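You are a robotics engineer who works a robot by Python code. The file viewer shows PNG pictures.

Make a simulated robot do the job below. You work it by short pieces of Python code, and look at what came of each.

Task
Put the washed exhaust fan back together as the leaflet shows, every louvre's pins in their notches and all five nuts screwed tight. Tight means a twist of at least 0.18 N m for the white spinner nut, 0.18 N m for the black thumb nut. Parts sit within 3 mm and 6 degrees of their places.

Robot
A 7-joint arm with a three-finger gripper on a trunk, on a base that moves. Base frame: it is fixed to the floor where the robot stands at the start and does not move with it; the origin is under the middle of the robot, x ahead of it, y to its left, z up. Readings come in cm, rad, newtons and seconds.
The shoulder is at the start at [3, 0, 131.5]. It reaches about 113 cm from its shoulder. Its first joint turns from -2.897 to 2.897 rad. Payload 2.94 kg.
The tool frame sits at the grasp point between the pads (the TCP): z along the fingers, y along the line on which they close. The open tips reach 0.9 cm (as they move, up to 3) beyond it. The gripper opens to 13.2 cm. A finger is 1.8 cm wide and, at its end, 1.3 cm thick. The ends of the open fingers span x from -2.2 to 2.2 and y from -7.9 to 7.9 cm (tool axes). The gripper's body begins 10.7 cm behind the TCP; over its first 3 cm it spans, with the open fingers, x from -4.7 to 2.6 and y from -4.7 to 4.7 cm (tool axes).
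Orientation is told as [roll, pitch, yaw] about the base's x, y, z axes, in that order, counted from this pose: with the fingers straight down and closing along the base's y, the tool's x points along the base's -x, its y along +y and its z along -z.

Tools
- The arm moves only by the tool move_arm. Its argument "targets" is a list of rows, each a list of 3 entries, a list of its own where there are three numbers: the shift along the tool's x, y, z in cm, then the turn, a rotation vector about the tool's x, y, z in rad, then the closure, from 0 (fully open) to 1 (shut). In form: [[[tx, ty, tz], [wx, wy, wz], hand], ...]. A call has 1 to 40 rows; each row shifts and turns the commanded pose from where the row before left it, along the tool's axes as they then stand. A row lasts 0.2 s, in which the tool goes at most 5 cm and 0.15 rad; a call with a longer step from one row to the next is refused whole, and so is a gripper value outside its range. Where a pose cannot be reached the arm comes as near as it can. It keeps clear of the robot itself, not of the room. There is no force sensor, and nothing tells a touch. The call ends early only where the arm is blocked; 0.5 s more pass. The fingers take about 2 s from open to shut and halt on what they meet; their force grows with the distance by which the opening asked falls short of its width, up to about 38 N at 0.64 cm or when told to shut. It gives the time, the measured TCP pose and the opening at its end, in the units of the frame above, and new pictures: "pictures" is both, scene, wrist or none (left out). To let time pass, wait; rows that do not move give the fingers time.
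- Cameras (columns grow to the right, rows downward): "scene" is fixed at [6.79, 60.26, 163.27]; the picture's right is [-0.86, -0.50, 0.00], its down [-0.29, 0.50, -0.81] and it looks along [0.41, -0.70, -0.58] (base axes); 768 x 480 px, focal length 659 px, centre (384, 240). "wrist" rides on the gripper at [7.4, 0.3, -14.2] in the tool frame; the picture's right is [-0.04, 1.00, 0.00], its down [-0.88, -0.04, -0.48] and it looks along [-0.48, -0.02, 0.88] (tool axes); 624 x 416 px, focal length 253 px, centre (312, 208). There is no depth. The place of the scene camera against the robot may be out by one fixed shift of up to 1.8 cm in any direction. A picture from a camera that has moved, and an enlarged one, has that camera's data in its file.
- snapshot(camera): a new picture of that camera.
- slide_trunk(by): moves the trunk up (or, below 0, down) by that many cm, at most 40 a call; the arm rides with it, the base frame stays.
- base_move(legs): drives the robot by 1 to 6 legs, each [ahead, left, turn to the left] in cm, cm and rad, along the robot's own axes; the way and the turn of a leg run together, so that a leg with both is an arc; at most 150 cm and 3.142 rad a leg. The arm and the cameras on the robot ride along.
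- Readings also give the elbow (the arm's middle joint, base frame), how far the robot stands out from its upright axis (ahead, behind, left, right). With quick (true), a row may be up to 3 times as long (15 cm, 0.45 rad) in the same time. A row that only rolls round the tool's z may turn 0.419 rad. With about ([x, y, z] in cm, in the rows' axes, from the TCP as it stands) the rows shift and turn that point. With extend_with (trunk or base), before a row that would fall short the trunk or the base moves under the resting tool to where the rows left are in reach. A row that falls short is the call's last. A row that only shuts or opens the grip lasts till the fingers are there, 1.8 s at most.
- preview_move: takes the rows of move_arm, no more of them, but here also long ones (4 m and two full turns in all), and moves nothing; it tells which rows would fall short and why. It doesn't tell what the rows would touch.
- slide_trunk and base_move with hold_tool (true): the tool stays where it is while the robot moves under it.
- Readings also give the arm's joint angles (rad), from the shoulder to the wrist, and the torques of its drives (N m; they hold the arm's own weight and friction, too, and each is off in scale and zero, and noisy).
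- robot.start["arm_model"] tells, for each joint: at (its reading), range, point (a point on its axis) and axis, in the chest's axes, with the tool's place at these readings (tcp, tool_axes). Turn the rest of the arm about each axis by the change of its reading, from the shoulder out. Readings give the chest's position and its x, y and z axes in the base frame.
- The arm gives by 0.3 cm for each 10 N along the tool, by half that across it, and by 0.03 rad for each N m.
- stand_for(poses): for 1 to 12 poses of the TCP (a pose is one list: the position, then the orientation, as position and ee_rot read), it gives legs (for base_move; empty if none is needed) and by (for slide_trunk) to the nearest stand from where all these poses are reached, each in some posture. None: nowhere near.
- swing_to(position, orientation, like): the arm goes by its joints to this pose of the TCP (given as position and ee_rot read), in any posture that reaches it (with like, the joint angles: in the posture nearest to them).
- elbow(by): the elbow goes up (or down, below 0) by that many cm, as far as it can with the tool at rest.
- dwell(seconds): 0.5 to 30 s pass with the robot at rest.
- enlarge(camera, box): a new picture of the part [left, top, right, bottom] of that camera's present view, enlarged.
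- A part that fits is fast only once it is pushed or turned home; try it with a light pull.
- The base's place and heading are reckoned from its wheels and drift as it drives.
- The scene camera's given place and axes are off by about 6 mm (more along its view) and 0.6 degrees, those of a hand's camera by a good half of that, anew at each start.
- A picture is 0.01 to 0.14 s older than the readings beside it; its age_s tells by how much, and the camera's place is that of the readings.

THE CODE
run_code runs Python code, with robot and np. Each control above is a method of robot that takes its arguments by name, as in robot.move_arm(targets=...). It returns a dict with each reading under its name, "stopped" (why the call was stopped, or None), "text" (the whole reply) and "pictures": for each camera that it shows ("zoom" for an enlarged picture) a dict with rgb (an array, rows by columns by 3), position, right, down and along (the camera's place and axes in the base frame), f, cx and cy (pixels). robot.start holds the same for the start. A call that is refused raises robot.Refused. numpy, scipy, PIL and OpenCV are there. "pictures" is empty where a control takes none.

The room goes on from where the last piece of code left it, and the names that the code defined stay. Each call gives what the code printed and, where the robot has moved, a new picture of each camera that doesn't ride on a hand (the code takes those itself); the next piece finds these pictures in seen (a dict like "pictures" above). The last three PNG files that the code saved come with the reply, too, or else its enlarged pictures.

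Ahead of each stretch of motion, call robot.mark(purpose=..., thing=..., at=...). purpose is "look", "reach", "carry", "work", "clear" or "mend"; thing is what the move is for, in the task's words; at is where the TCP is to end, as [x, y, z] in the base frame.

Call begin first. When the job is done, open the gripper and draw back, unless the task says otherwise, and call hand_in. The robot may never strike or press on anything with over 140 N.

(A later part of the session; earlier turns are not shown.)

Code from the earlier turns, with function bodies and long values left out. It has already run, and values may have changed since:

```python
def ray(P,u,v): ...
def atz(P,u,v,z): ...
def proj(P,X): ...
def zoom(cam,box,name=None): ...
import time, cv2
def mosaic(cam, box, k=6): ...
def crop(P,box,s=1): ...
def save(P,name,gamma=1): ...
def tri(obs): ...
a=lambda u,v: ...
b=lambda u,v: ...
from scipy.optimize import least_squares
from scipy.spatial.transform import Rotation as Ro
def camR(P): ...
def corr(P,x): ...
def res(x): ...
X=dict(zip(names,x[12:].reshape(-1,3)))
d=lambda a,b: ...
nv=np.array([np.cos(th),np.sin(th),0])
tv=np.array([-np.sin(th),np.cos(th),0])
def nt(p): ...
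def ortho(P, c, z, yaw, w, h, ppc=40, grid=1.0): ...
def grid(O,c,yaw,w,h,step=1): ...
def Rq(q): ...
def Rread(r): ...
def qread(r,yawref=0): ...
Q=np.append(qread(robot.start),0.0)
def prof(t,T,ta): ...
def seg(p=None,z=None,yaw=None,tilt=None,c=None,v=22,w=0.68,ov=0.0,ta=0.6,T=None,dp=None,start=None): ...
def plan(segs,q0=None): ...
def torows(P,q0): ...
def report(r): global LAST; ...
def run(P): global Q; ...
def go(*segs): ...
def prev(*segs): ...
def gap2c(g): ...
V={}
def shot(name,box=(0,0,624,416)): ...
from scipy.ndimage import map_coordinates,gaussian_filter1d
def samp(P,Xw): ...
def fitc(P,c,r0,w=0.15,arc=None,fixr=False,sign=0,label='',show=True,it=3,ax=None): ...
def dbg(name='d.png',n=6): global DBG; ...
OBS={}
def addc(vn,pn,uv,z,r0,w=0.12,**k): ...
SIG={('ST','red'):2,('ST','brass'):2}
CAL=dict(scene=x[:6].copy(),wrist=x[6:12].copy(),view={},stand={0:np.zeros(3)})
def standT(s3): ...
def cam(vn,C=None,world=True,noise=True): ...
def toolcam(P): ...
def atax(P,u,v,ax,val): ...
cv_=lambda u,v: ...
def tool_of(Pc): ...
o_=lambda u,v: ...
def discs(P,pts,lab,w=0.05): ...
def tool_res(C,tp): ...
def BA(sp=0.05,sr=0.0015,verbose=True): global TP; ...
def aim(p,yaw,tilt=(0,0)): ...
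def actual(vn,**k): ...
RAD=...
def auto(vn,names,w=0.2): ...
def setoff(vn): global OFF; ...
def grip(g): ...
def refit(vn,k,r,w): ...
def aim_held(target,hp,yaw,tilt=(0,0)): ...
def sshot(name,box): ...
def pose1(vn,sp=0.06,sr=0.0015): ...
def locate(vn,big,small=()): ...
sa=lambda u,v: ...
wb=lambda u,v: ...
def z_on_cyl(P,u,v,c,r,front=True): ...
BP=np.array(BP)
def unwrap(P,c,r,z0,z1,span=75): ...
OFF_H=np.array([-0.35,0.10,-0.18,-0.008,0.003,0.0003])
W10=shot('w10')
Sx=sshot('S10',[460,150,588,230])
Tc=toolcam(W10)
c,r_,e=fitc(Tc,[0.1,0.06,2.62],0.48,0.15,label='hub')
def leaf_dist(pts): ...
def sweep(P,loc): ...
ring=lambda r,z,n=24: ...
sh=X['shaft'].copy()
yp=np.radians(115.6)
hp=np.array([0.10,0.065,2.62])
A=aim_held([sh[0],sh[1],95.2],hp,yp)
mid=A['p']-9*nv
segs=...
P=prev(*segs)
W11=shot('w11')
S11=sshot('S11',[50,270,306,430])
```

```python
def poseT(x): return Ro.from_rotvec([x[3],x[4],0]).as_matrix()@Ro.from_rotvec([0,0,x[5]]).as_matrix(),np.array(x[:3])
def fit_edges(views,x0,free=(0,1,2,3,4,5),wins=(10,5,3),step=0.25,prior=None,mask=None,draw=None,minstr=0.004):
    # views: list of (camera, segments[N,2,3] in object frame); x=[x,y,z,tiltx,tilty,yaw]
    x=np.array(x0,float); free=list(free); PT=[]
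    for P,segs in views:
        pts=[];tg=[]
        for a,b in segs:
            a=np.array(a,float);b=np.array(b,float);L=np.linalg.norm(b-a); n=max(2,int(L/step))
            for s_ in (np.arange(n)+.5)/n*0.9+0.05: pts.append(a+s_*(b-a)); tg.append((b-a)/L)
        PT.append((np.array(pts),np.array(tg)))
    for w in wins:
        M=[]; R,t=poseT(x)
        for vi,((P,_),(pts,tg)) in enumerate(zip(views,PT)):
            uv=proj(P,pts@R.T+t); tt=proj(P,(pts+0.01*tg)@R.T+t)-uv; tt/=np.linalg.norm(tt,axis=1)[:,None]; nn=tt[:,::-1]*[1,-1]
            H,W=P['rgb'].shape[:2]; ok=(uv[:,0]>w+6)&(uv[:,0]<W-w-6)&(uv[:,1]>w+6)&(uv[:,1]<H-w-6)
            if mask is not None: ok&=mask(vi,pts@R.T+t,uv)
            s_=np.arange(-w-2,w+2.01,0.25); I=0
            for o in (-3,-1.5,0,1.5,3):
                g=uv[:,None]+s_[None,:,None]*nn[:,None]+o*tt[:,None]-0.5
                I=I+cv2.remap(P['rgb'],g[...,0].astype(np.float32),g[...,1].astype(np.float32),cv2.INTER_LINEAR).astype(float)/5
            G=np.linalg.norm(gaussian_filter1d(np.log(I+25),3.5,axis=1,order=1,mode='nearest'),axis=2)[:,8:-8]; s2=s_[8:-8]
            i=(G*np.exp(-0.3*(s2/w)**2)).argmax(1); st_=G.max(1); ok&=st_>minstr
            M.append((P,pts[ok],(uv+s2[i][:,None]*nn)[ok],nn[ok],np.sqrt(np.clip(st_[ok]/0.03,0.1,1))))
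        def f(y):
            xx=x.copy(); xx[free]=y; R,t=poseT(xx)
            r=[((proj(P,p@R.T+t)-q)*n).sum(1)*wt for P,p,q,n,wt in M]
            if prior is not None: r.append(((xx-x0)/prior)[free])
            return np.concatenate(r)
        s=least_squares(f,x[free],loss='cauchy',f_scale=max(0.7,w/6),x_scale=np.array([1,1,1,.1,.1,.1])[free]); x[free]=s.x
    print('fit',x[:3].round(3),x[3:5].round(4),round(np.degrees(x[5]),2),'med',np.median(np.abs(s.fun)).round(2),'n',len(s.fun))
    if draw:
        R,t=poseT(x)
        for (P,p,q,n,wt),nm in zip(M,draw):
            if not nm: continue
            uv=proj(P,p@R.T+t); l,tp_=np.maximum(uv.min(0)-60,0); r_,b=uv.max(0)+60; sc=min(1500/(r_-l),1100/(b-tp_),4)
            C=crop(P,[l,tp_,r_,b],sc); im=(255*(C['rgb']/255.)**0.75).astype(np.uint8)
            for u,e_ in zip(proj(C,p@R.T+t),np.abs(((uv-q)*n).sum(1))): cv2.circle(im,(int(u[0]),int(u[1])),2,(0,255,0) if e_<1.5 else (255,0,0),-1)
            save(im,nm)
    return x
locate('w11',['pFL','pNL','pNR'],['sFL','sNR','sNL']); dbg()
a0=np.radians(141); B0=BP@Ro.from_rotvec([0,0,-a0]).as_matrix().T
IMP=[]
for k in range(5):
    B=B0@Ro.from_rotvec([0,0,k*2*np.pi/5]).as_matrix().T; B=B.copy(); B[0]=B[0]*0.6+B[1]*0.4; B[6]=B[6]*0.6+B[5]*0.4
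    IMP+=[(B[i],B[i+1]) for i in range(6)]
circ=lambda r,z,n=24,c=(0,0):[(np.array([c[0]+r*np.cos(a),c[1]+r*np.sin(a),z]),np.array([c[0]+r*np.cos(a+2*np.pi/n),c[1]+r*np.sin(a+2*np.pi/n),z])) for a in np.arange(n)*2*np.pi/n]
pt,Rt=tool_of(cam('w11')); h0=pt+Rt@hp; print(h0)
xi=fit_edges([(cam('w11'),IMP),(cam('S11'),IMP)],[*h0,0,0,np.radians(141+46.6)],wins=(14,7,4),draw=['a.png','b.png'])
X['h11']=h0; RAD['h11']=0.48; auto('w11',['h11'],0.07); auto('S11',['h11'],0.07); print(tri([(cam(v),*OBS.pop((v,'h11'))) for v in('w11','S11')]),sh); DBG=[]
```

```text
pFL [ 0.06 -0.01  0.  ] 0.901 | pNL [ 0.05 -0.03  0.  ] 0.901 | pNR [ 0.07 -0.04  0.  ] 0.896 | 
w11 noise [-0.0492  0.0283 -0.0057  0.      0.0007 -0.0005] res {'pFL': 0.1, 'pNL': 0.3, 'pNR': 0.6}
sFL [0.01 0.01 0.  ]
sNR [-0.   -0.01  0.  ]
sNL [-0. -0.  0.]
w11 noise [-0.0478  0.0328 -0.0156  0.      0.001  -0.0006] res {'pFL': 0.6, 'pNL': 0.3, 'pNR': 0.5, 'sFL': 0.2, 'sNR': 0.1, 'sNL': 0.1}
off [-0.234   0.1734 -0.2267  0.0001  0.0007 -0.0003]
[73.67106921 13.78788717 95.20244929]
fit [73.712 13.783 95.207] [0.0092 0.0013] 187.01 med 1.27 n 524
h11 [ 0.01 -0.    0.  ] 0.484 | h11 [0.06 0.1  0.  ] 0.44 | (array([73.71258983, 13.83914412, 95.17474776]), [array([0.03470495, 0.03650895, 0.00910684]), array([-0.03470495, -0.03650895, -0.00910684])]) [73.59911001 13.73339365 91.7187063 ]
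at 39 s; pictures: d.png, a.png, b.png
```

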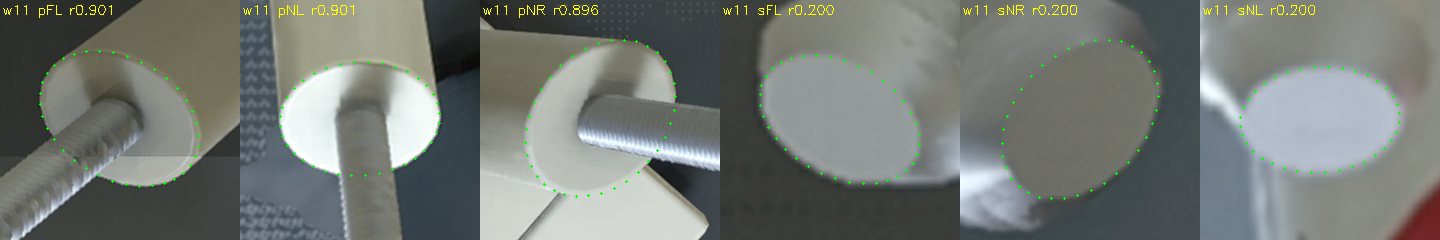

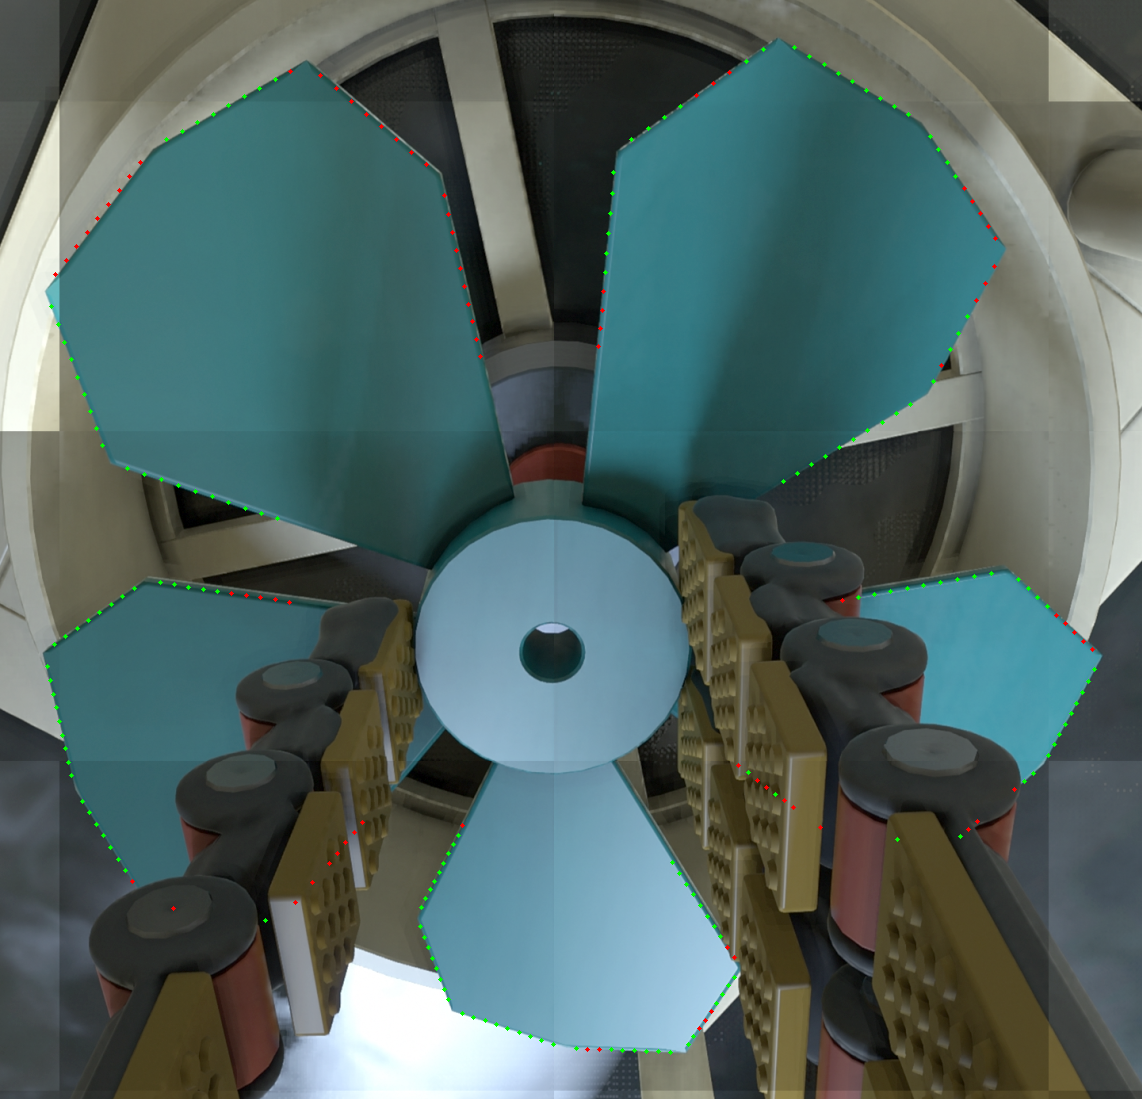

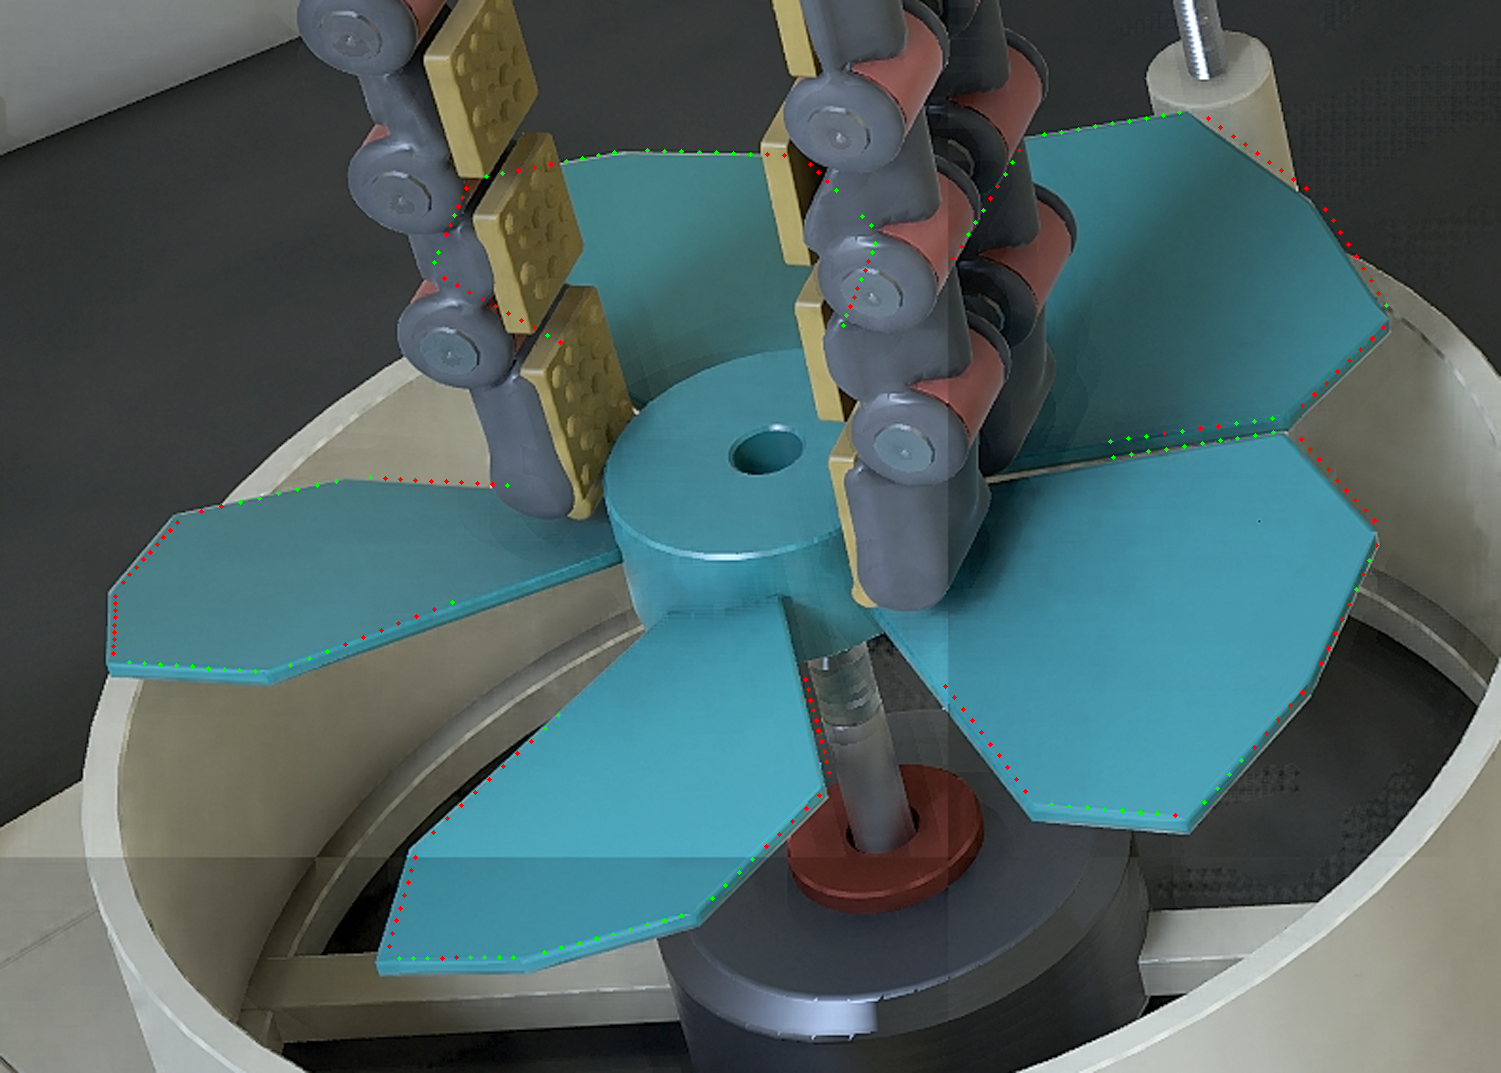

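```python
for v in ('SH','S4','S11'):
    print(v,V[v]['cx'],V[v]['cy'],V[v]['position'],end=' ')
    for k in ('pFL','pNL','pNR','pFR'):
        if v=='S4' and k=='pNL': continue
        c,r_,e=fitc(cam(v),X[k],0.9,0.2,show=False); print(k,(c-X[k])[:2].round(2),end=' ')
    print()
```

```text
SH 2004.0 0.0 [  6.79  60.26 163.27] pFL [-0.02  0.01] pNL [-0.02  0.02] pNR [-0.01  0.02] pFR [-0.03  0.03] 
S4 2004.0 0.0 [  6.79  60.26 163.27] pFL [-0.01  0.01] pNR [-0.01  0.02] pFR [-0.02  0.02] 
S11 2004.0 -180.0 [  6.79  60.26 163.27] pFL [-0.01  0.  ] pNL [-0.02  0.02] pNR [-0.02  0.02] pFR [-0.03  0.02]
at 39 s; pictures: none, as the robot has not moved
```

```python
W12=shot('w12'); S12=sshot('S12',[50,270,306,430]); print(W12['position'],W11['position'],W12['age_s'])
locate('w12',['pFL','pNL','pNR'],['sFL','sNR','sNL']); DBG=[]
pt,Rt=tool_of(cam('w12')); h0=pt+Rt@hp; print(h0)
X['h11']=h0; auto('w12',['h11'],0.07)
c,r_,e=fitc(cam('S12'),h0+[0.05,0.08,0],0.48,0.05,fixr=True,label='S'); print(c-h0)
c,r_,e=fitc(cam('S12'),h0+[0.05,0.08,0],2.05,0.1,arc=[(20,190)],fixr=True,label='S'); print(c-h0,r_)
c,r_,e=fitc(cam('w12'),h0,2.07,0.1,label='w'); print(c-h0,r_)
OBS.pop(('w12','h11')); dbg()
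print(np.abs(W12['rgb'][1000:1200,1750:2000].astype(int)-W11['rgb'][1000:1200,1750:2000]).mean())
```

```text
[ 76.6    6.88 111.98] [ 76.6    6.88 111.98] 0.044
pFL [ 0.06 -0.02  0.  ] 0.903 | pNL [ 0.05 -0.03  0.  ] 0.902 | pNR [ 0.07 -0.04  0.  ] 0.896 | 
w12 noise [-0.049   0.0288 -0.0044  0.      0.0006 -0.0005] res {'pFL': 0.1, 'pNL': 0.3, 'pNR': 0.6}
sFL [0.01 0.01 0.  ]
sNR [-0.   -0.01  0.  ]
sNL [-0. -0.  0.]
w12 noise [-0.048   0.0329 -0.0158  0.      0.001  -0.0006] res {'pFL': 0.7, 'pNL': 0.2, 'pNR': 0.6, 'sFL': 0.2, 'sNR': 0.1, 'sNL': 0.1}
off [-0.234   0.1735 -0.2269  0.0001  0.0007 -0.0003]
[73.6710534  13.78805575 95.20224473]
h11 [ 0.01 -0.    0.  ] 0.484 | [0.09625479 0.06233029 0.        ]
[0.06255552 0.14760165 0.        ] 2.05
[ 0.01600948 -0.00820721  0.        ] 2.057508579015579
4.34958
at 39 s; pictures: d.png
```

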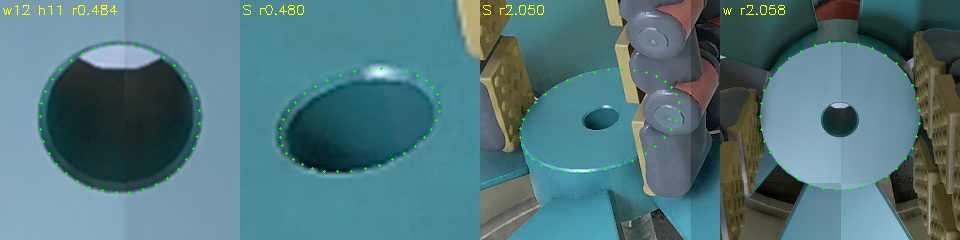

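```python
print(W11['age_s'],W12['age_s'],S11['age_s'],S12['age_s'])
r=robot.dwell(seconds=0.5); report(r)
W12=shot('w12'); S12=sshot('S12',[50,270,306,430]); print(W12['position'],W11['position'],W12['age_s'],S12['age_s'])
locate('w12',['pFL','pNL','pNR'],['sFL','sNR','sNL']); DBG=[]
pt,Rt=tool_of(cam('w12')); h0=pt+Rt@hp; print(h0)
c,r_,e=fitc(cam('S12'),h0+[0.02,0.04,0],0.44,0.12,label='S'); print(c-h0,r_)
c,r_,e=fitc(cam('w12'),h0,2.07,0.1,label='w'); print(c-h0,r_); DBG=[]
```

```text
0.044 0.044 0.123 0.123
t 39.1 pos [73.87 13.98 97.89] err [-0.04  0.27 -0.16] [-0.0018 -0.0007  0.0017] gap 4.04 stop None
   J [-0.19, 0.789, 0.445, 1.098, 0.009, 0.798, -1.833] tau [1.4, -37.28, -24.59, -12.28, -0.02, 0.17, -0.12] chest [0.87, 0.22, 131.34]
[ 76.6    6.93 111.99] [ 76.6    6.88 111.98] 0.023 0.102
pFL [-0.01  0.01  0.  ] 0.898 | pNL [0.   0.01 0.  ] 0.901 | pNR [ 0.02 -0.02  0.  ] 0.868 | 
w12 noise [-0.0407 -0.0051 -0.0226  0.0007  0.0011 -0.0008] res {'pFL': 1.0, 'pNL': 0.4, 'pNR': 4.9, 'sFL': 0.3, 'sNR': 0.4, 'sNL': 0.2}
sFL [ 0.01 -0.02  0.  ]
sNR [ 0.01 -0.01  0.  ]
sNL [ 0.01 -0.02  0.  ]
w12 noise [-0.0497  0.0154 -0.0165  0.0004  0.001  -0.0008] res {'pFL': 0.5, 'pNL': 0.3, 'pNR': 3.2, 'sFL': 0.1, 'sNR': 0.3, 'sNL': 0.1}
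off [-0.2388  0.1977 -0.221  -0.0005  0.0009 -0.0002]
[73.66581398 13.81077049 95.20814581]
[ 0.02813448 -0.01770773  0.        ] 0.44011422207423206
[ 0.01636309 -0.00910429  0.        ] 2.0569494685532925
at 39 s; pictures: scene, 555_zoom.png, 556_zoom.png, 557_zoom.png
```

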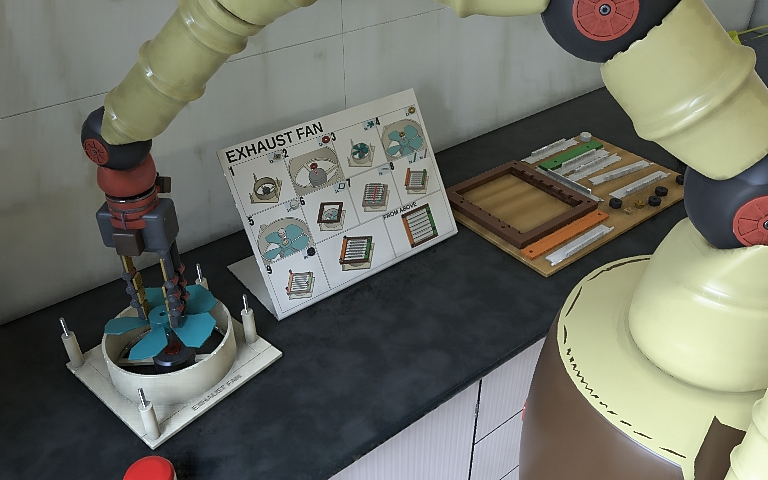

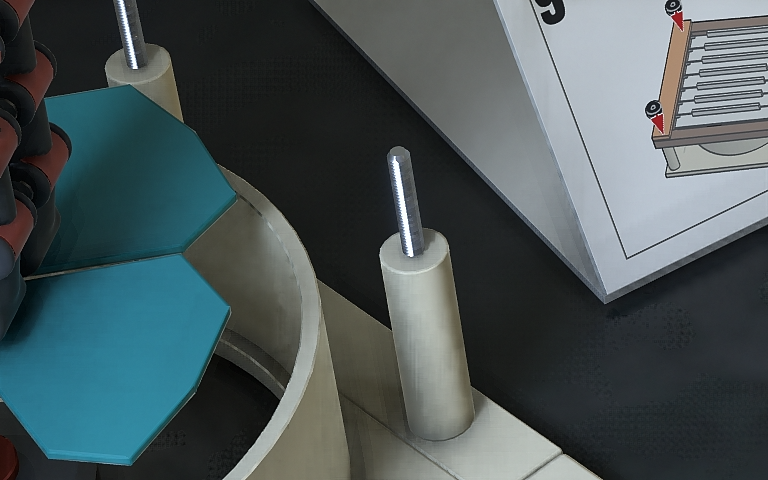

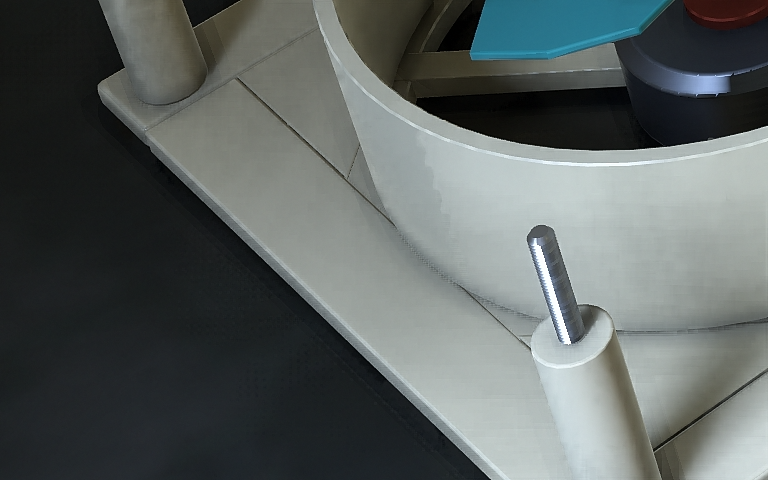

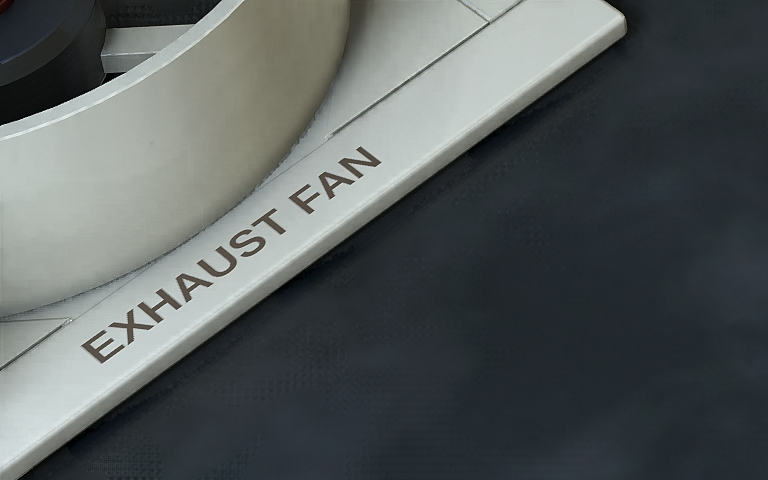

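```python
def go(*segs,settle=2):
    P=plan(segs); return run(np.vstack([P]+[P[-1:]]*settle))
def locate(vn,big,small=()):
    for k in [k for k in OBS if k[0]==vn]: OBS.pop(k)
    CAL['view'].pop(vn,None)
    auto(vn,big,0.2)
    for k in big: SIG[(vn,k)]=1.5 if k[0]=='p' else 0.8
    print(); pose1(vn)
    for k in small: refit(vn,k,0.2,0.05)
    if small: pose1(vn)
    print('off',(actual(vn)-V[vn]['Q'][:6]).round(4))
xi=fit_edges([(cam('w12'),IMP),(cam('S12'),IMP)],xi,wins=(10,5,3))
r=go(seg(dp=[-0.084,-0.067,-1.1],v=3),settle=1)
W13=shot('w13'); S13=sshot('S13',[110,290,238,370])
locate('w13',['pFL','pNL','pNR'],['sFL','sNR']); DBG=[]
pt,Rt=tool_of(cam('w13')); h0=pt+Rt@hp
c,r_,e=fitc(cam('S13'),h0,0.44,0.12,label='S'); print(c-sh,r_)
c,r_,e=fitc(cam('w13'),h0,2.07,0.1,label='w'); print(c-sh,r_); dbg()
```

```text
fit [73.693 13.788 95.231] [ 0.0103 -0.0022] 186.97 med 0.86 n 524
t 40.2 pos [73.7  13.75 96.74] err [-0.13  0.11 -0.21] [-0.0018 -0.0007  0.0017] gap 4.04 stop None
   J [-0.188, 0.803, 0.45, 1.094, 0.009, 0.784, -1.834] tau [1.58, -38.48, -24.92, -11.93, -0.01, 0.18, -0.09] chest [0.87, 0.21, 131.34]
pFL [0.15 0.05 0.  ] 0.9 | pNL [0.08 0.05 0.  ] 0.904 | pNR [ 0.1  -0.01  0.  ] 0.9 | 
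w13 noise [-0.0909  0.0134 -0.0481 -0.0005  0.0011 -0.    ] res {'pFL': 0.5, 'pNL': 0.4, 'pNR': 0.4}
sFL [0.01 0.01 0.  ]
sNR [ 0.   -0.01  0.  ]
w13 noise [-0.0953  0.0226 -0.0561 -0.0007  0.0011 -0.0001] res {'pFL': 0.1, 'pNL': 0.2, 'pNR': 0.7, 'sFL': 0.1, 'sNR': 0.2}
off [-0.25    0.1544 -0.1895 -0.0003  0.0009 -0.0002]
[ 0.07344665 -0.02983372  2.42096291] 0.4411083540907029
[-0.01208962 -0.04111622  2.42096291] 2.0572272314733717
at 40 s; pictures: scene, d.png
```

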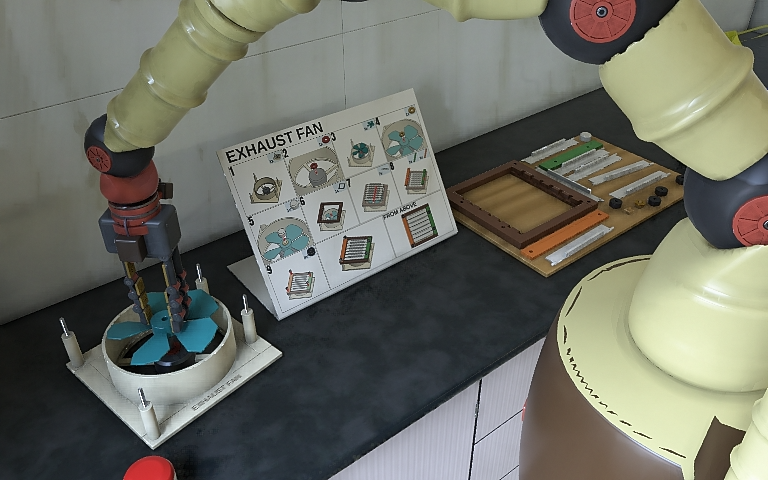

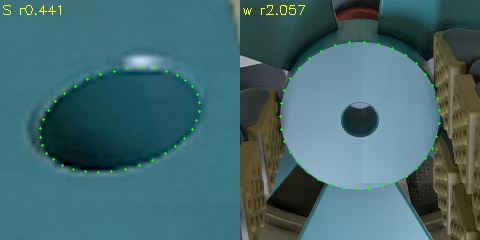

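```python
r=go(seg(dp=[0,0.015,-1.0],v=2),settle=0)
ez=r['position'][2]-Q[2]
if ez<-0.05:
    r=go(seg(dp=[0,0.01,-2.72],v=3),settle=0)
W14=shot('w14'); locate('w14',['pFL','pNR']); DBG=[]
pt,Rt=tool_of(cam('w14')); print('hub top',pt+Rt@hp)
Tc=toolcam(W14); print(fitc(Tc,hp,2.06,0.15,show=False))
S14=sshot('S14',[110,300,238,380]); save(crop(S14,[100,30,660,430],2.4),'c.png',0.8)
```

```text
t 41.5 pos [73.73 13.79 95.87] err [-0.1   0.13 -0.08] [-0.0018 -0.0007  0.0017] gap 4.04 stop None
   J [-0.19, 0.815, 0.454, 1.087, 0.009, 0.773, -1.834] tau [0.97, -37.52, -23.98, -12.23, 0.0, 0.39, 0.02] chest [0.87, 0.21, 131.34]
t 43.2 pos [73.72 13.81 93.09] err [-0.11  0.14 -0.14] [-0.0013  0.0007  0.0007] gap 4.04 stop None
   J [-0.19, 0.86, 0.459, 1.063, 0.01, 0.749, -1.834] tau [1.3, -39.07, -24.22, -11.98, -0.06, -0.11, -0.06] chest [0.88, 0.21, 131.34]
pFL [-0.07 -0.02  0.  ] 0.893 | pNR [-0.04 -0.05  0.  ] 0.87 | 
w14 noise [ 0.0384  0.0249  0.0004  0.0002 -0.0003 -0.0014] res {'pFL': 0.5, 'pNR': 0.4}
off [-0.2213  0.1653 -0.123   0.0004  0.0025 -0.0014]
hub top [73.59490334 13.73872849 90.48610449]
(array([0.11417777, 0.05385741, 2.62      ]), np.float64(2.05695547431454), np.float64(0.004204848622993125))
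at 43 s; pictures: scene, c.png
```

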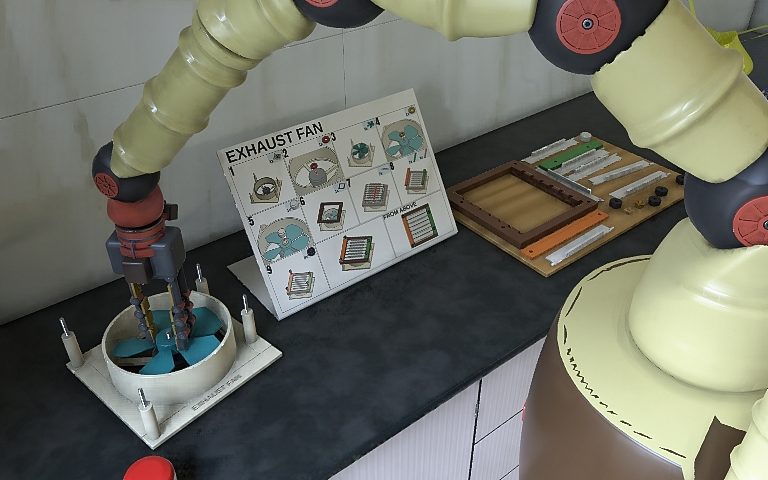

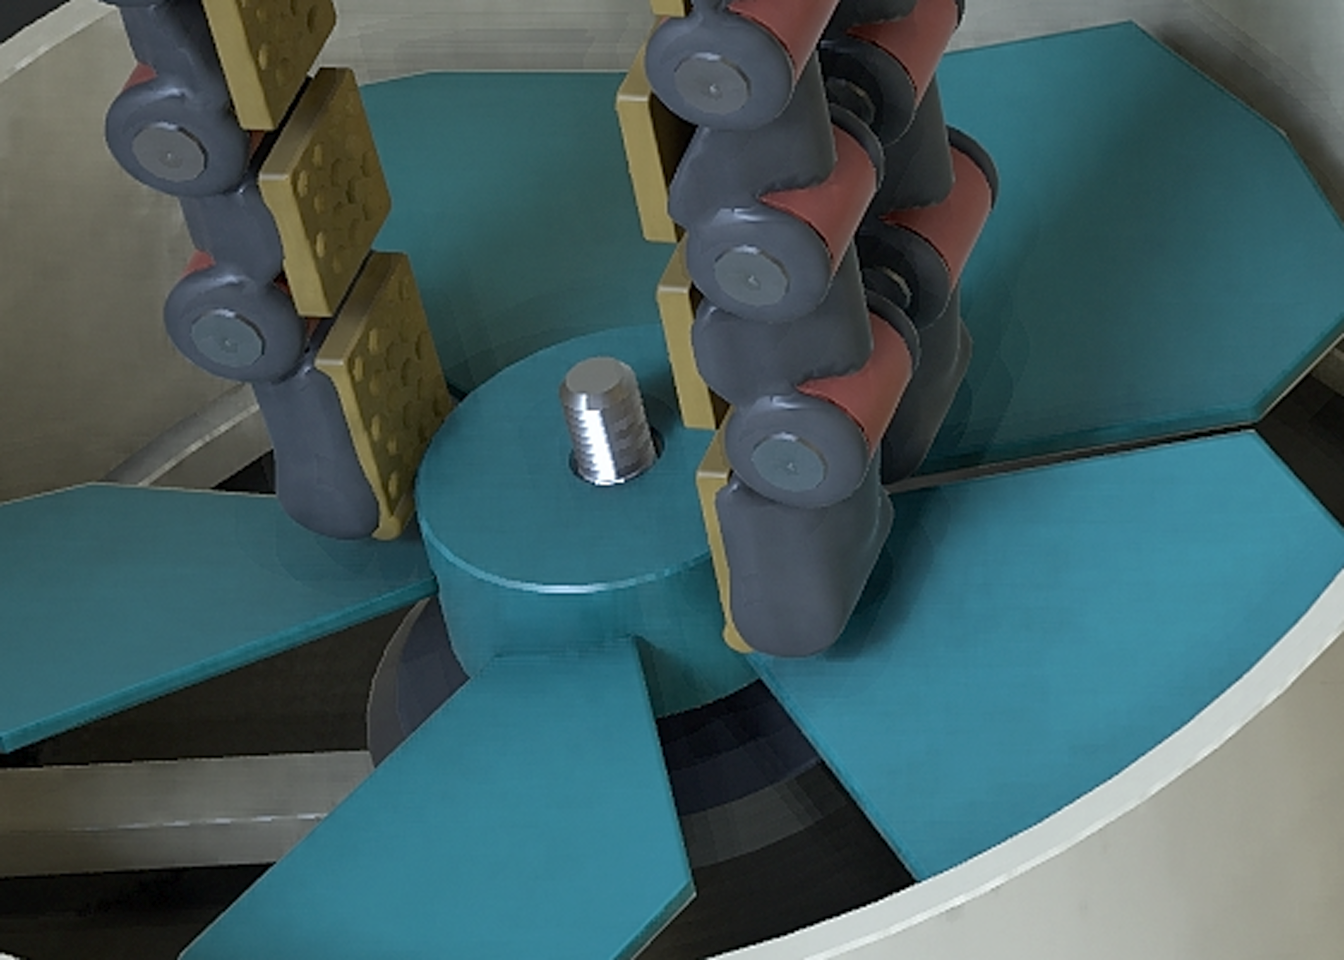

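```python
P=plan([seg(dp=[0,0,-0.12],v=1)]); P=np.vstack([P,P[-1:]]); P[-1,6]=gap2c(4.9); r=run(P)
robot.mark(purpose='clear',thing='impeller',at=[sh[0],sh[1],100.0])
br=X['brass']; yb=np.radians(-111); OFF=np.array([-0.03,0.05,0.08,-0.001,0.001,0.001])
A=aim([br[0],br[1],91.0],yb)
segs=[seg(z=101.3,v=14),seg(yaw=A['yaw'],tilt=A['tilt'],w=0.72,start=0.6),seg(p=A['p'][:2],c=gap2c(2.9),v=20,start=0.6),seg(z=A['p'][2],v=12,ov=0.9)]
P=prev(*segs); print(np.array([np.append(nt(p[:3]),round(p[5],2)) for p in P[::2]]))
robot.mark(purpose='reach',thing='brass washer',at=[br[0],br[1],89.2])
r=run(np.vstack([P,P[-1:],P[-1:]]))
W15=shot('w15'); save(crop(W15,[0,0,3744,2496],0.4),'a.png',0.8)
S15=sshot('S15',[50,270,306,430]); save(S15,'c.png',0.8)
```

```text
t 44.3 pos [73.68 13.82 93.  ] err [-0.15  0.15 -0.11] [-0.0013  0.0006 -0.0003] gap 4.86 stop None
   J [-0.188, 0.862, 0.459, 1.063, 0.01, 0.745, -1.836] tau [1.22, -37.25, -23.3, -11.27, -0.11, 0.21, -0.09] chest [0.86, 0.2, 131.34]
37 rows
every row is in reach
[[ 64.03  39.22  93.35   2.02]
 [ 64.03  39.22  97.25   2.02]
 [ 63.61  37.19 101.08   1.94]
 [ 62.12  29.95 101.3    1.68]
 [ 60.53  22.26 101.3    1.39]
 [ 58.95  14.58 101.3    1.11]
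 [ 57.36   6.89 101.3    0.83]
 [ 55.78  -0.79 101.3    0.55]
 [ 54.2   -8.48 101.3    0.26]
 [ 52.61 -16.17 101.3   -0.02]
 [ 51.03 -23.85 101.3   -0.3 ]
 [ 49.44 -31.54 101.3   -0.58]
 [ 47.86 -39.22 101.3   -0.87]
 [ 46.27 -46.91 101.3   -1.15]
 [ 44.74 -54.34 101.3   -1.43]
 [ 44.21 -56.92 100.72  -1.71]
 [ 44.21 -56.92  96.74  -1.92]
 [ 44.21 -56.92  92.26  -1.94]
 [ 44.21 -56.92  90.92  -1.94]]
t 53.1 pos [ 20.96 -68.95  90.9 ] err [ 0.08  0.03 -0.02] [0.0034 0.0015 0.0063] gap 2.95 stop None
   J [1.318, 0.888, 0.473, 1.051, 0.002, 0.728, 0.616] tau [1.09, -38.55, -23.67, -11.35, 0.01, 0.0, -0.07] chest [0.3, -0.69, 131.47]
at 53 s; pictures: scene, a.png, c.png
```

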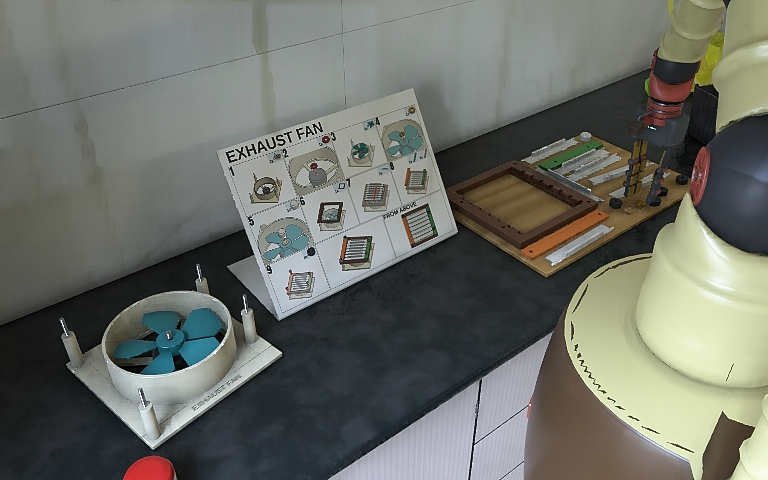

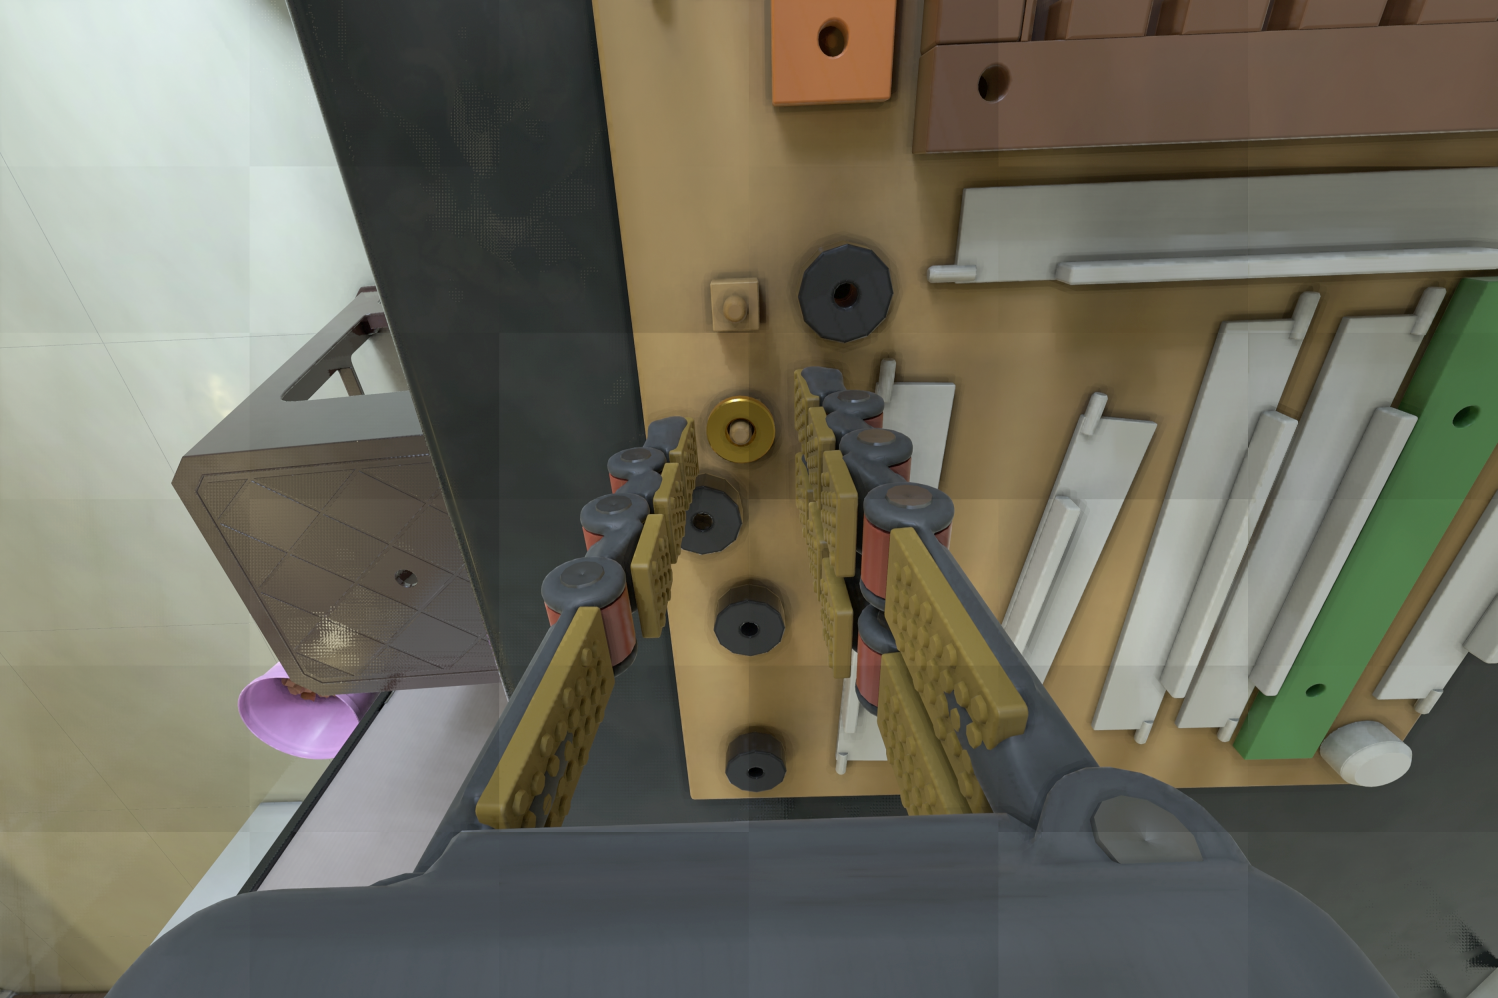

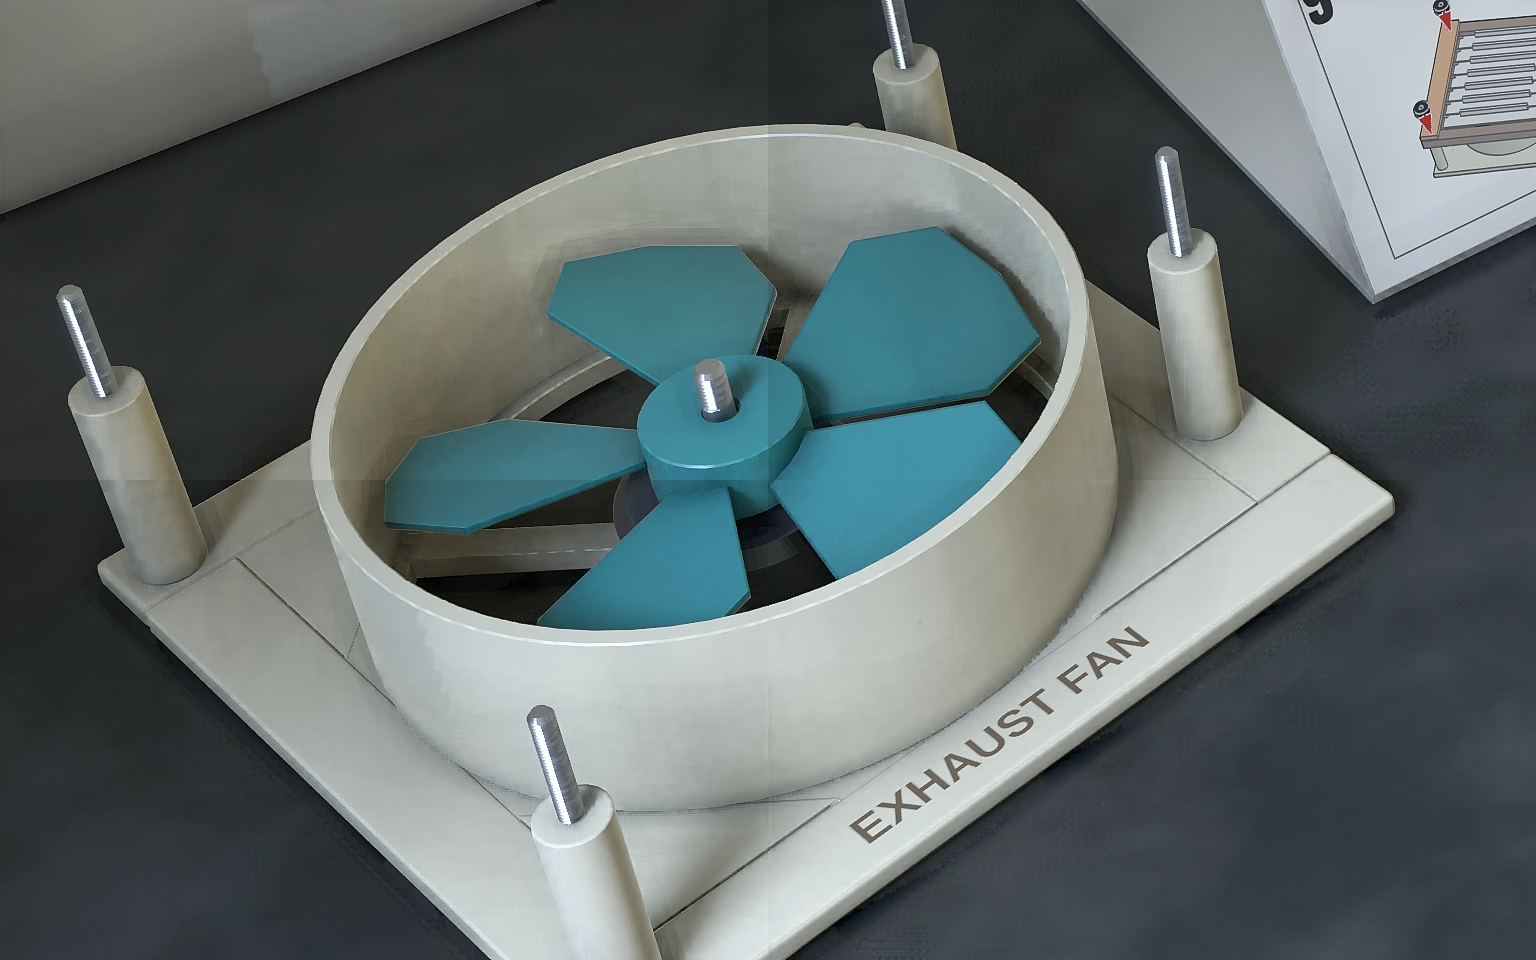

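```python
auto('w15',['nutA','nutB','nutC','nutD','or1','fh1','gr1','gr2','brass'],0.2); print()
for k in [k for k in OBS if k[0] in('w5','S5') and k[1]=='held5']: OBS.pop(k)
for k in [k for k in OBS if k[0] in('w12','w9') ]: OBS.pop(k)
BA(); dbg()
print(actual('w15').round(3))
c,r_,e=fitc(cam('S15'),[*X['shaft'][:2],90.35],2.06,0.15,fixr=True,arc=[(60,230)],show=False); print('hub top',c,c-X['shaft'])
xi=fit_edges([(cam('S15'),IMP)],[*X['shaft'][:2],90.35,0,0,np.radians(187)],free=(2,3,4,5),wins=(10,5,3))
```

```text
nutA [-0.06 -0.14  0.  ] 0.276 | nutB [-0.05 -0.28  0.  ] 0.322 | nutC [-0.06 -0.27  0.  ] 0.324 | nutD [-0.09 -0.14  0.  ] 0.219 | or1 [-0.04 -0.24  0.  ] 0.37 | fh1 [-0.03 -0.25  0.  ] 0.372 | gr1 [ 0.05 -0.24  0.  ] 0.306 | gr2 [-0.04 -0.19  0.  ] 0.23 | brass [-0.08 -0.28  0.  ] 1.106 | 
cost 87.7 n 104 scene [-0.4074  1.5186  0.557   0.0018 -0.0079  0.0001] 
wrist [ 0.0862  0.1093  0.0185  0.0002 -0.      0.0059] sd [0.0125 0.0403 0.102  0.0008 0.0008 0.0007] {0: array([0., 0., 0.])} tp [ 1.12  2.97  3.03  3.1  -0.03 -2.61 -5.2   7.86  7.93  8.02 -2.13 -4.73 -7.27  2.98]
w0 [ 0.0174 -0.0397 -0.0176  0.0006  0.0004 -0.0008]
w1 [ 0.0564 -0.0466  0.0055  0.0011 -0.0003 -0.0005]
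w11 [-0.0275  0.027  -0.0003 -0.      0.0005 -0.0005]
w13 [-0.0686  0.0206 -0.0407 -0.0008  0.0009  0.0001]
w14 [ 0.0523  0.0171  0.005   0.0004 -0.0008 -0.0014]
w15 [-0.0006  0.1488 -0.025  -0.0019  0.0015 -0.0017]
w2 [-0.0361 -0.0908  0.0682 -0.001  -0.0002 -0.    ]
w4 [ 0.0607  0.0075  0.0043  0.0001 -0.0005 -0.0008]
w5 [-0.0314 -0.032   0.111  -0.0008  0.0003  0.0003]
w6 [ 0.0426 -0.0208 -0.0038 -0.0003 -0.0015  0.0011]
w7 [-0.0167 -0.0016 -0.0632 -0.0001 -0.0001  0.0011]
w8 [-0.0437  0.0488 -0.0057 -0.0004  0.0004  0.0006]
brass [ 20.768 -68.995  86.979] [0.03 0.04 0.11]
fh1 [ 30.112 -63.054  87.463] [0.03 0.03 0.11]
fh2 [ 49.628 -70.778  87.466] [0.04 0.04 0.11]
fh3 [ 42.104 -44.982  87.464] [0.03 0.03 0.11]
fh4 [ 53.276 -49.418  87.464] [0.03 0.04 0.11]
gr1 [ 42.318 -78.002  86.649] [0.05 0.05 0.11]
gr2 [ 37.862 -89.146  86.651] [0.05 0.06 0.11]
hcorner [59.721  4.18  85.996] [0.07 0.06 0.12]
held [73.385 13.867 95.457] [0.03 0.03 0.11]
hub [ 43.781 -57.063  87.838] [0.03 0.04 0.11]
nutA [ 14.931 -83.611  87.367] [0.04 0.05 0.11]
nutB [ 17.887 -76.219  87.365] [0.04 0.04 0.11]
nutC [ 18.309 -71.325  87.361] [0.04 0.04 0.11]
nutD [ 25.17  -66.216  87.367] [0.03 0.04 0.11]
or1 [ 27.    -60.595  86.646] [0.03 0.03 0.11]
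or2 [ 34.713 -41.027  86.653] [0.03 0.03 0.11]
pFL [85.906 22.221 92.166] [0.04 0.04 0.11]
pFR [77.658  2.15  92.165] [0.04 0.04 0.11]
pNL [65.211 26.027 92.167] [0.04 0.04 0.11]
pNR [65.837  4.321 92.164] [0.03 0.03 0.11]
red [ 22.124 -65.456  86.974] [0.03 0.04 0.11]
sFL [85.907 22.22  95.562] [0.04 0.04 0.11]
sFR [77.658  2.149 95.561] [0.04 0.04 0.11]
sNL [65.212 26.026 95.56 ] [0.04 0.04 0.11]
sNR [65.838  4.318 95.558] [0.03 0.03 0.11]
shaft [73.654 13.677 91.862] [0.03 0.03 0.11]
  res w0 nutD [ 1.8 -0.2]
  res w1 nutD [ 4.6 -1.4]
  res w15 nutA [2.1 1.5]
  res w15 nutB [-1.  -1.5]
  res w15 nutD [1.5 1.8]
[ 20.921 -69.094  90.897  -0.001  -0.001  -1.935]
hub top [73.54591215 13.70525853 90.35      ] [-0.10816353  0.0281224  -1.51151584]
fit [73.654 13.677 90.325] [-0.0075  0.0053] 185.72 med 0.71 n 222
at 53 s; pictures: d.png
```

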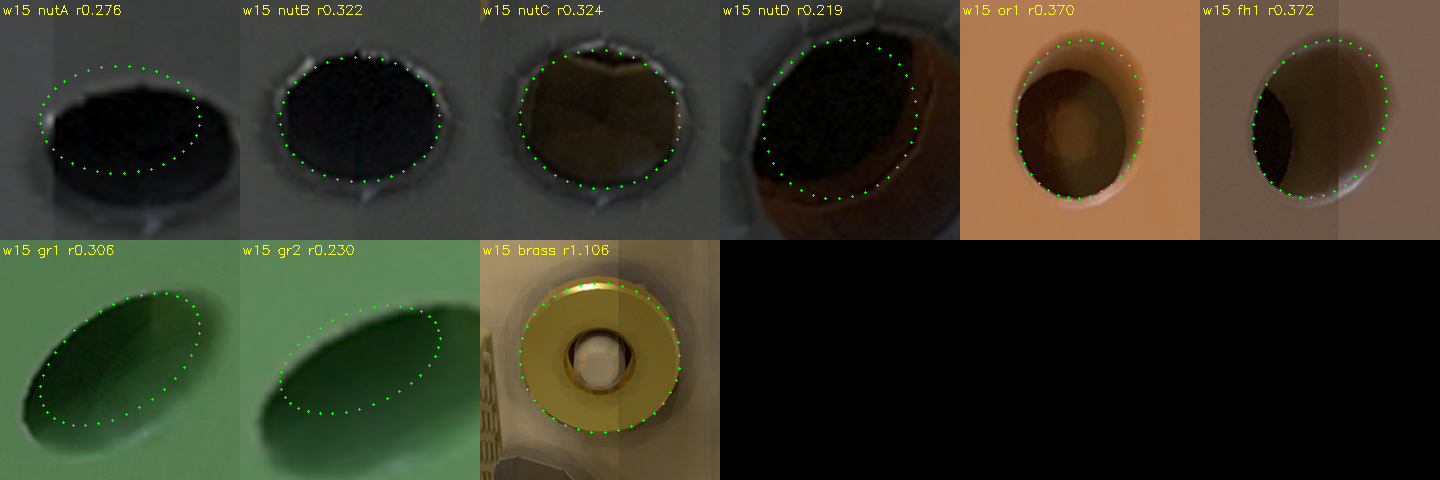

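```python
for k in ('nutA','nutD','gr1','gr2'): OBS.pop(('w15',k))
BA(verbose=False)
auto('w15',['nutA','nutD','gr1','gr2'],0.09); print(); dbg()
BA()
print(actual('w15').round(3))
print(d('sFL','sNL'),d('sFR','sNR'),d('sFL','sFR'),d('sNL','sNR'),d('fh1','fh2'),d('fh1','fh3'))
```

```text
cost 46.4 n 100 scene [-0.4356  1.5463  0.6324  0.0017 -0.0078  0.    ] 
wrist [ 0.0873  0.1299  0.0556  0.0016 -0.      0.0058] sd [0.014  0.0405 0.1027 0.0008 0.0009 0.0007] {0: array([0., 0., 0.])} tp [ 1.1   2.97  3.04  3.1   0.02 -2.55 -5.16  7.88  7.94  8.02 -2.08 -4.69 -7.24  2.98]
nutA [0.01 0.02 0.  ] 0.318 | nutD [-0.  0.  0.] 0.328 | gr1 [ 0.03 -0.01  0.  ] 0.367 | gr2 [ 0.03 -0.03  0.  ] 0.366 | 
cost 47.0 n 104 scene [-0.4152  1.5482  0.6023  0.0018 -0.008   0.0002] 
wrist [ 0.0925  0.1273  0.0395  0.0014 -0.0004  0.0058] sd [0.0122 0.0402 0.1002 0.0007 0.0008 0.0007] {0: array([0., 0., 0.])} tp [ 1.1   2.97  3.04  3.1   0.01 -2.57 -5.18  7.87  7.94  8.02 -2.09 -4.7  -7.25  2.98]
w0 [ 0.0104 -0.0429  0.0098  0.001  -0.     -0.0007]
w1 [ 0.0567 -0.036   0.0067  0.0008 -0.001  -0.0004]
w11 [-0.0266  0.0265 -0.0033  0.0002  0.0008 -0.0004]
w13 [-0.0685  0.0197 -0.0436 -0.0007  0.0011  0.0001]
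w14 [ 0.0511  0.0175  0.0034  0.0004 -0.0008 -0.0013]
w15 [-0.0013  0.1151 -0.0299  0.001   0.001  -0.0007]
w2 [-0.0315 -0.0739  0.0721 -0.0015 -0.0001 -0.0001]
w4 [ 0.0607  0.0073  0.0002  0.0001 -0.0002 -0.0009]
w5 [-0.0314 -0.035   0.1077 -0.0007  0.0006  0.0002]
w6 [ 0.0437 -0.0237 -0.007  -0.0002 -0.0012  0.001 ]
w7 [-0.0177 -0.0034 -0.0653 -0.0002 -0.0001  0.001 ]
w8 [-0.0391  0.052  -0.0152 -0.0001  0.0002  0.0003]
brass [ 20.783 -68.989  86.946] [0.03 0.04 0.11]
fh1 [ 30.127 -63.041  87.43 ] [0.03 0.03 0.11]
fh2 [ 49.644 -70.777  87.433] [0.04 0.04 0.11]
fh3 [ 42.122 -44.979  87.431] [0.03 0.03 0.11]
fh4 [ 53.291 -49.411  87.432] [0.03 0.04 0.11]
gr1 [ 42.315 -78.004  86.622] [0.04 0.04 0.11]
gr2 [ 37.904 -89.175  86.623] [0.05 0.06 0.11]
hcorner [59.725  4.185 85.979] [0.07 0.06 0.12]
held [73.379 13.871 95.444] [0.03 0.03 0.11]
hub [ 43.793 -57.053  87.812] [0.03 0.03 0.11]
nutA [ 14.96  -83.692  87.29 ] [0.04 0.05 0.11]
nutB [ 17.905 -76.246  87.291] [0.04 0.04 0.11]
nutC [ 18.326 -71.332  87.292] [0.03 0.04 0.11]
nutD [ 25.221 -66.303  87.29 ] [0.03 0.03 0.11]
or1 [ 27.009 -60.577  86.62 ] [0.03 0.03 0.11]
or2 [ 34.732 -41.024  86.622] [0.03 0.03 0.11]
pFL [85.9   22.225 92.151] [0.04 0.04 0.11]
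pFR [77.655  2.156 92.149] [0.04 0.04 0.11]
pNL [65.216 26.021 92.15 ] [0.04 0.04 0.11]
pNR [65.833  4.33  92.148] [0.03 0.03 0.11]
red [ 22.141 -65.451  86.941] [0.03 0.03 0.11]
sFL [85.9   22.224 95.548] [0.04 0.04 0.11]
sFR [77.655  2.156 95.545] [0.04 0.04 0.11]
sNL [65.217 26.02  95.543] [0.04 0.04 0.11]
sNR [65.833  4.328 95.543] [0.03 0.03 0.1 ]
shaft [73.65  13.681 91.848] [0.03 0.03 0.11]
[ 20.934 -69.09   90.871   0.002  -0.002  -1.934]
21.03 12.02 21.7 21.7 20.99 21.68
at 53 s; pictures: d.png
```

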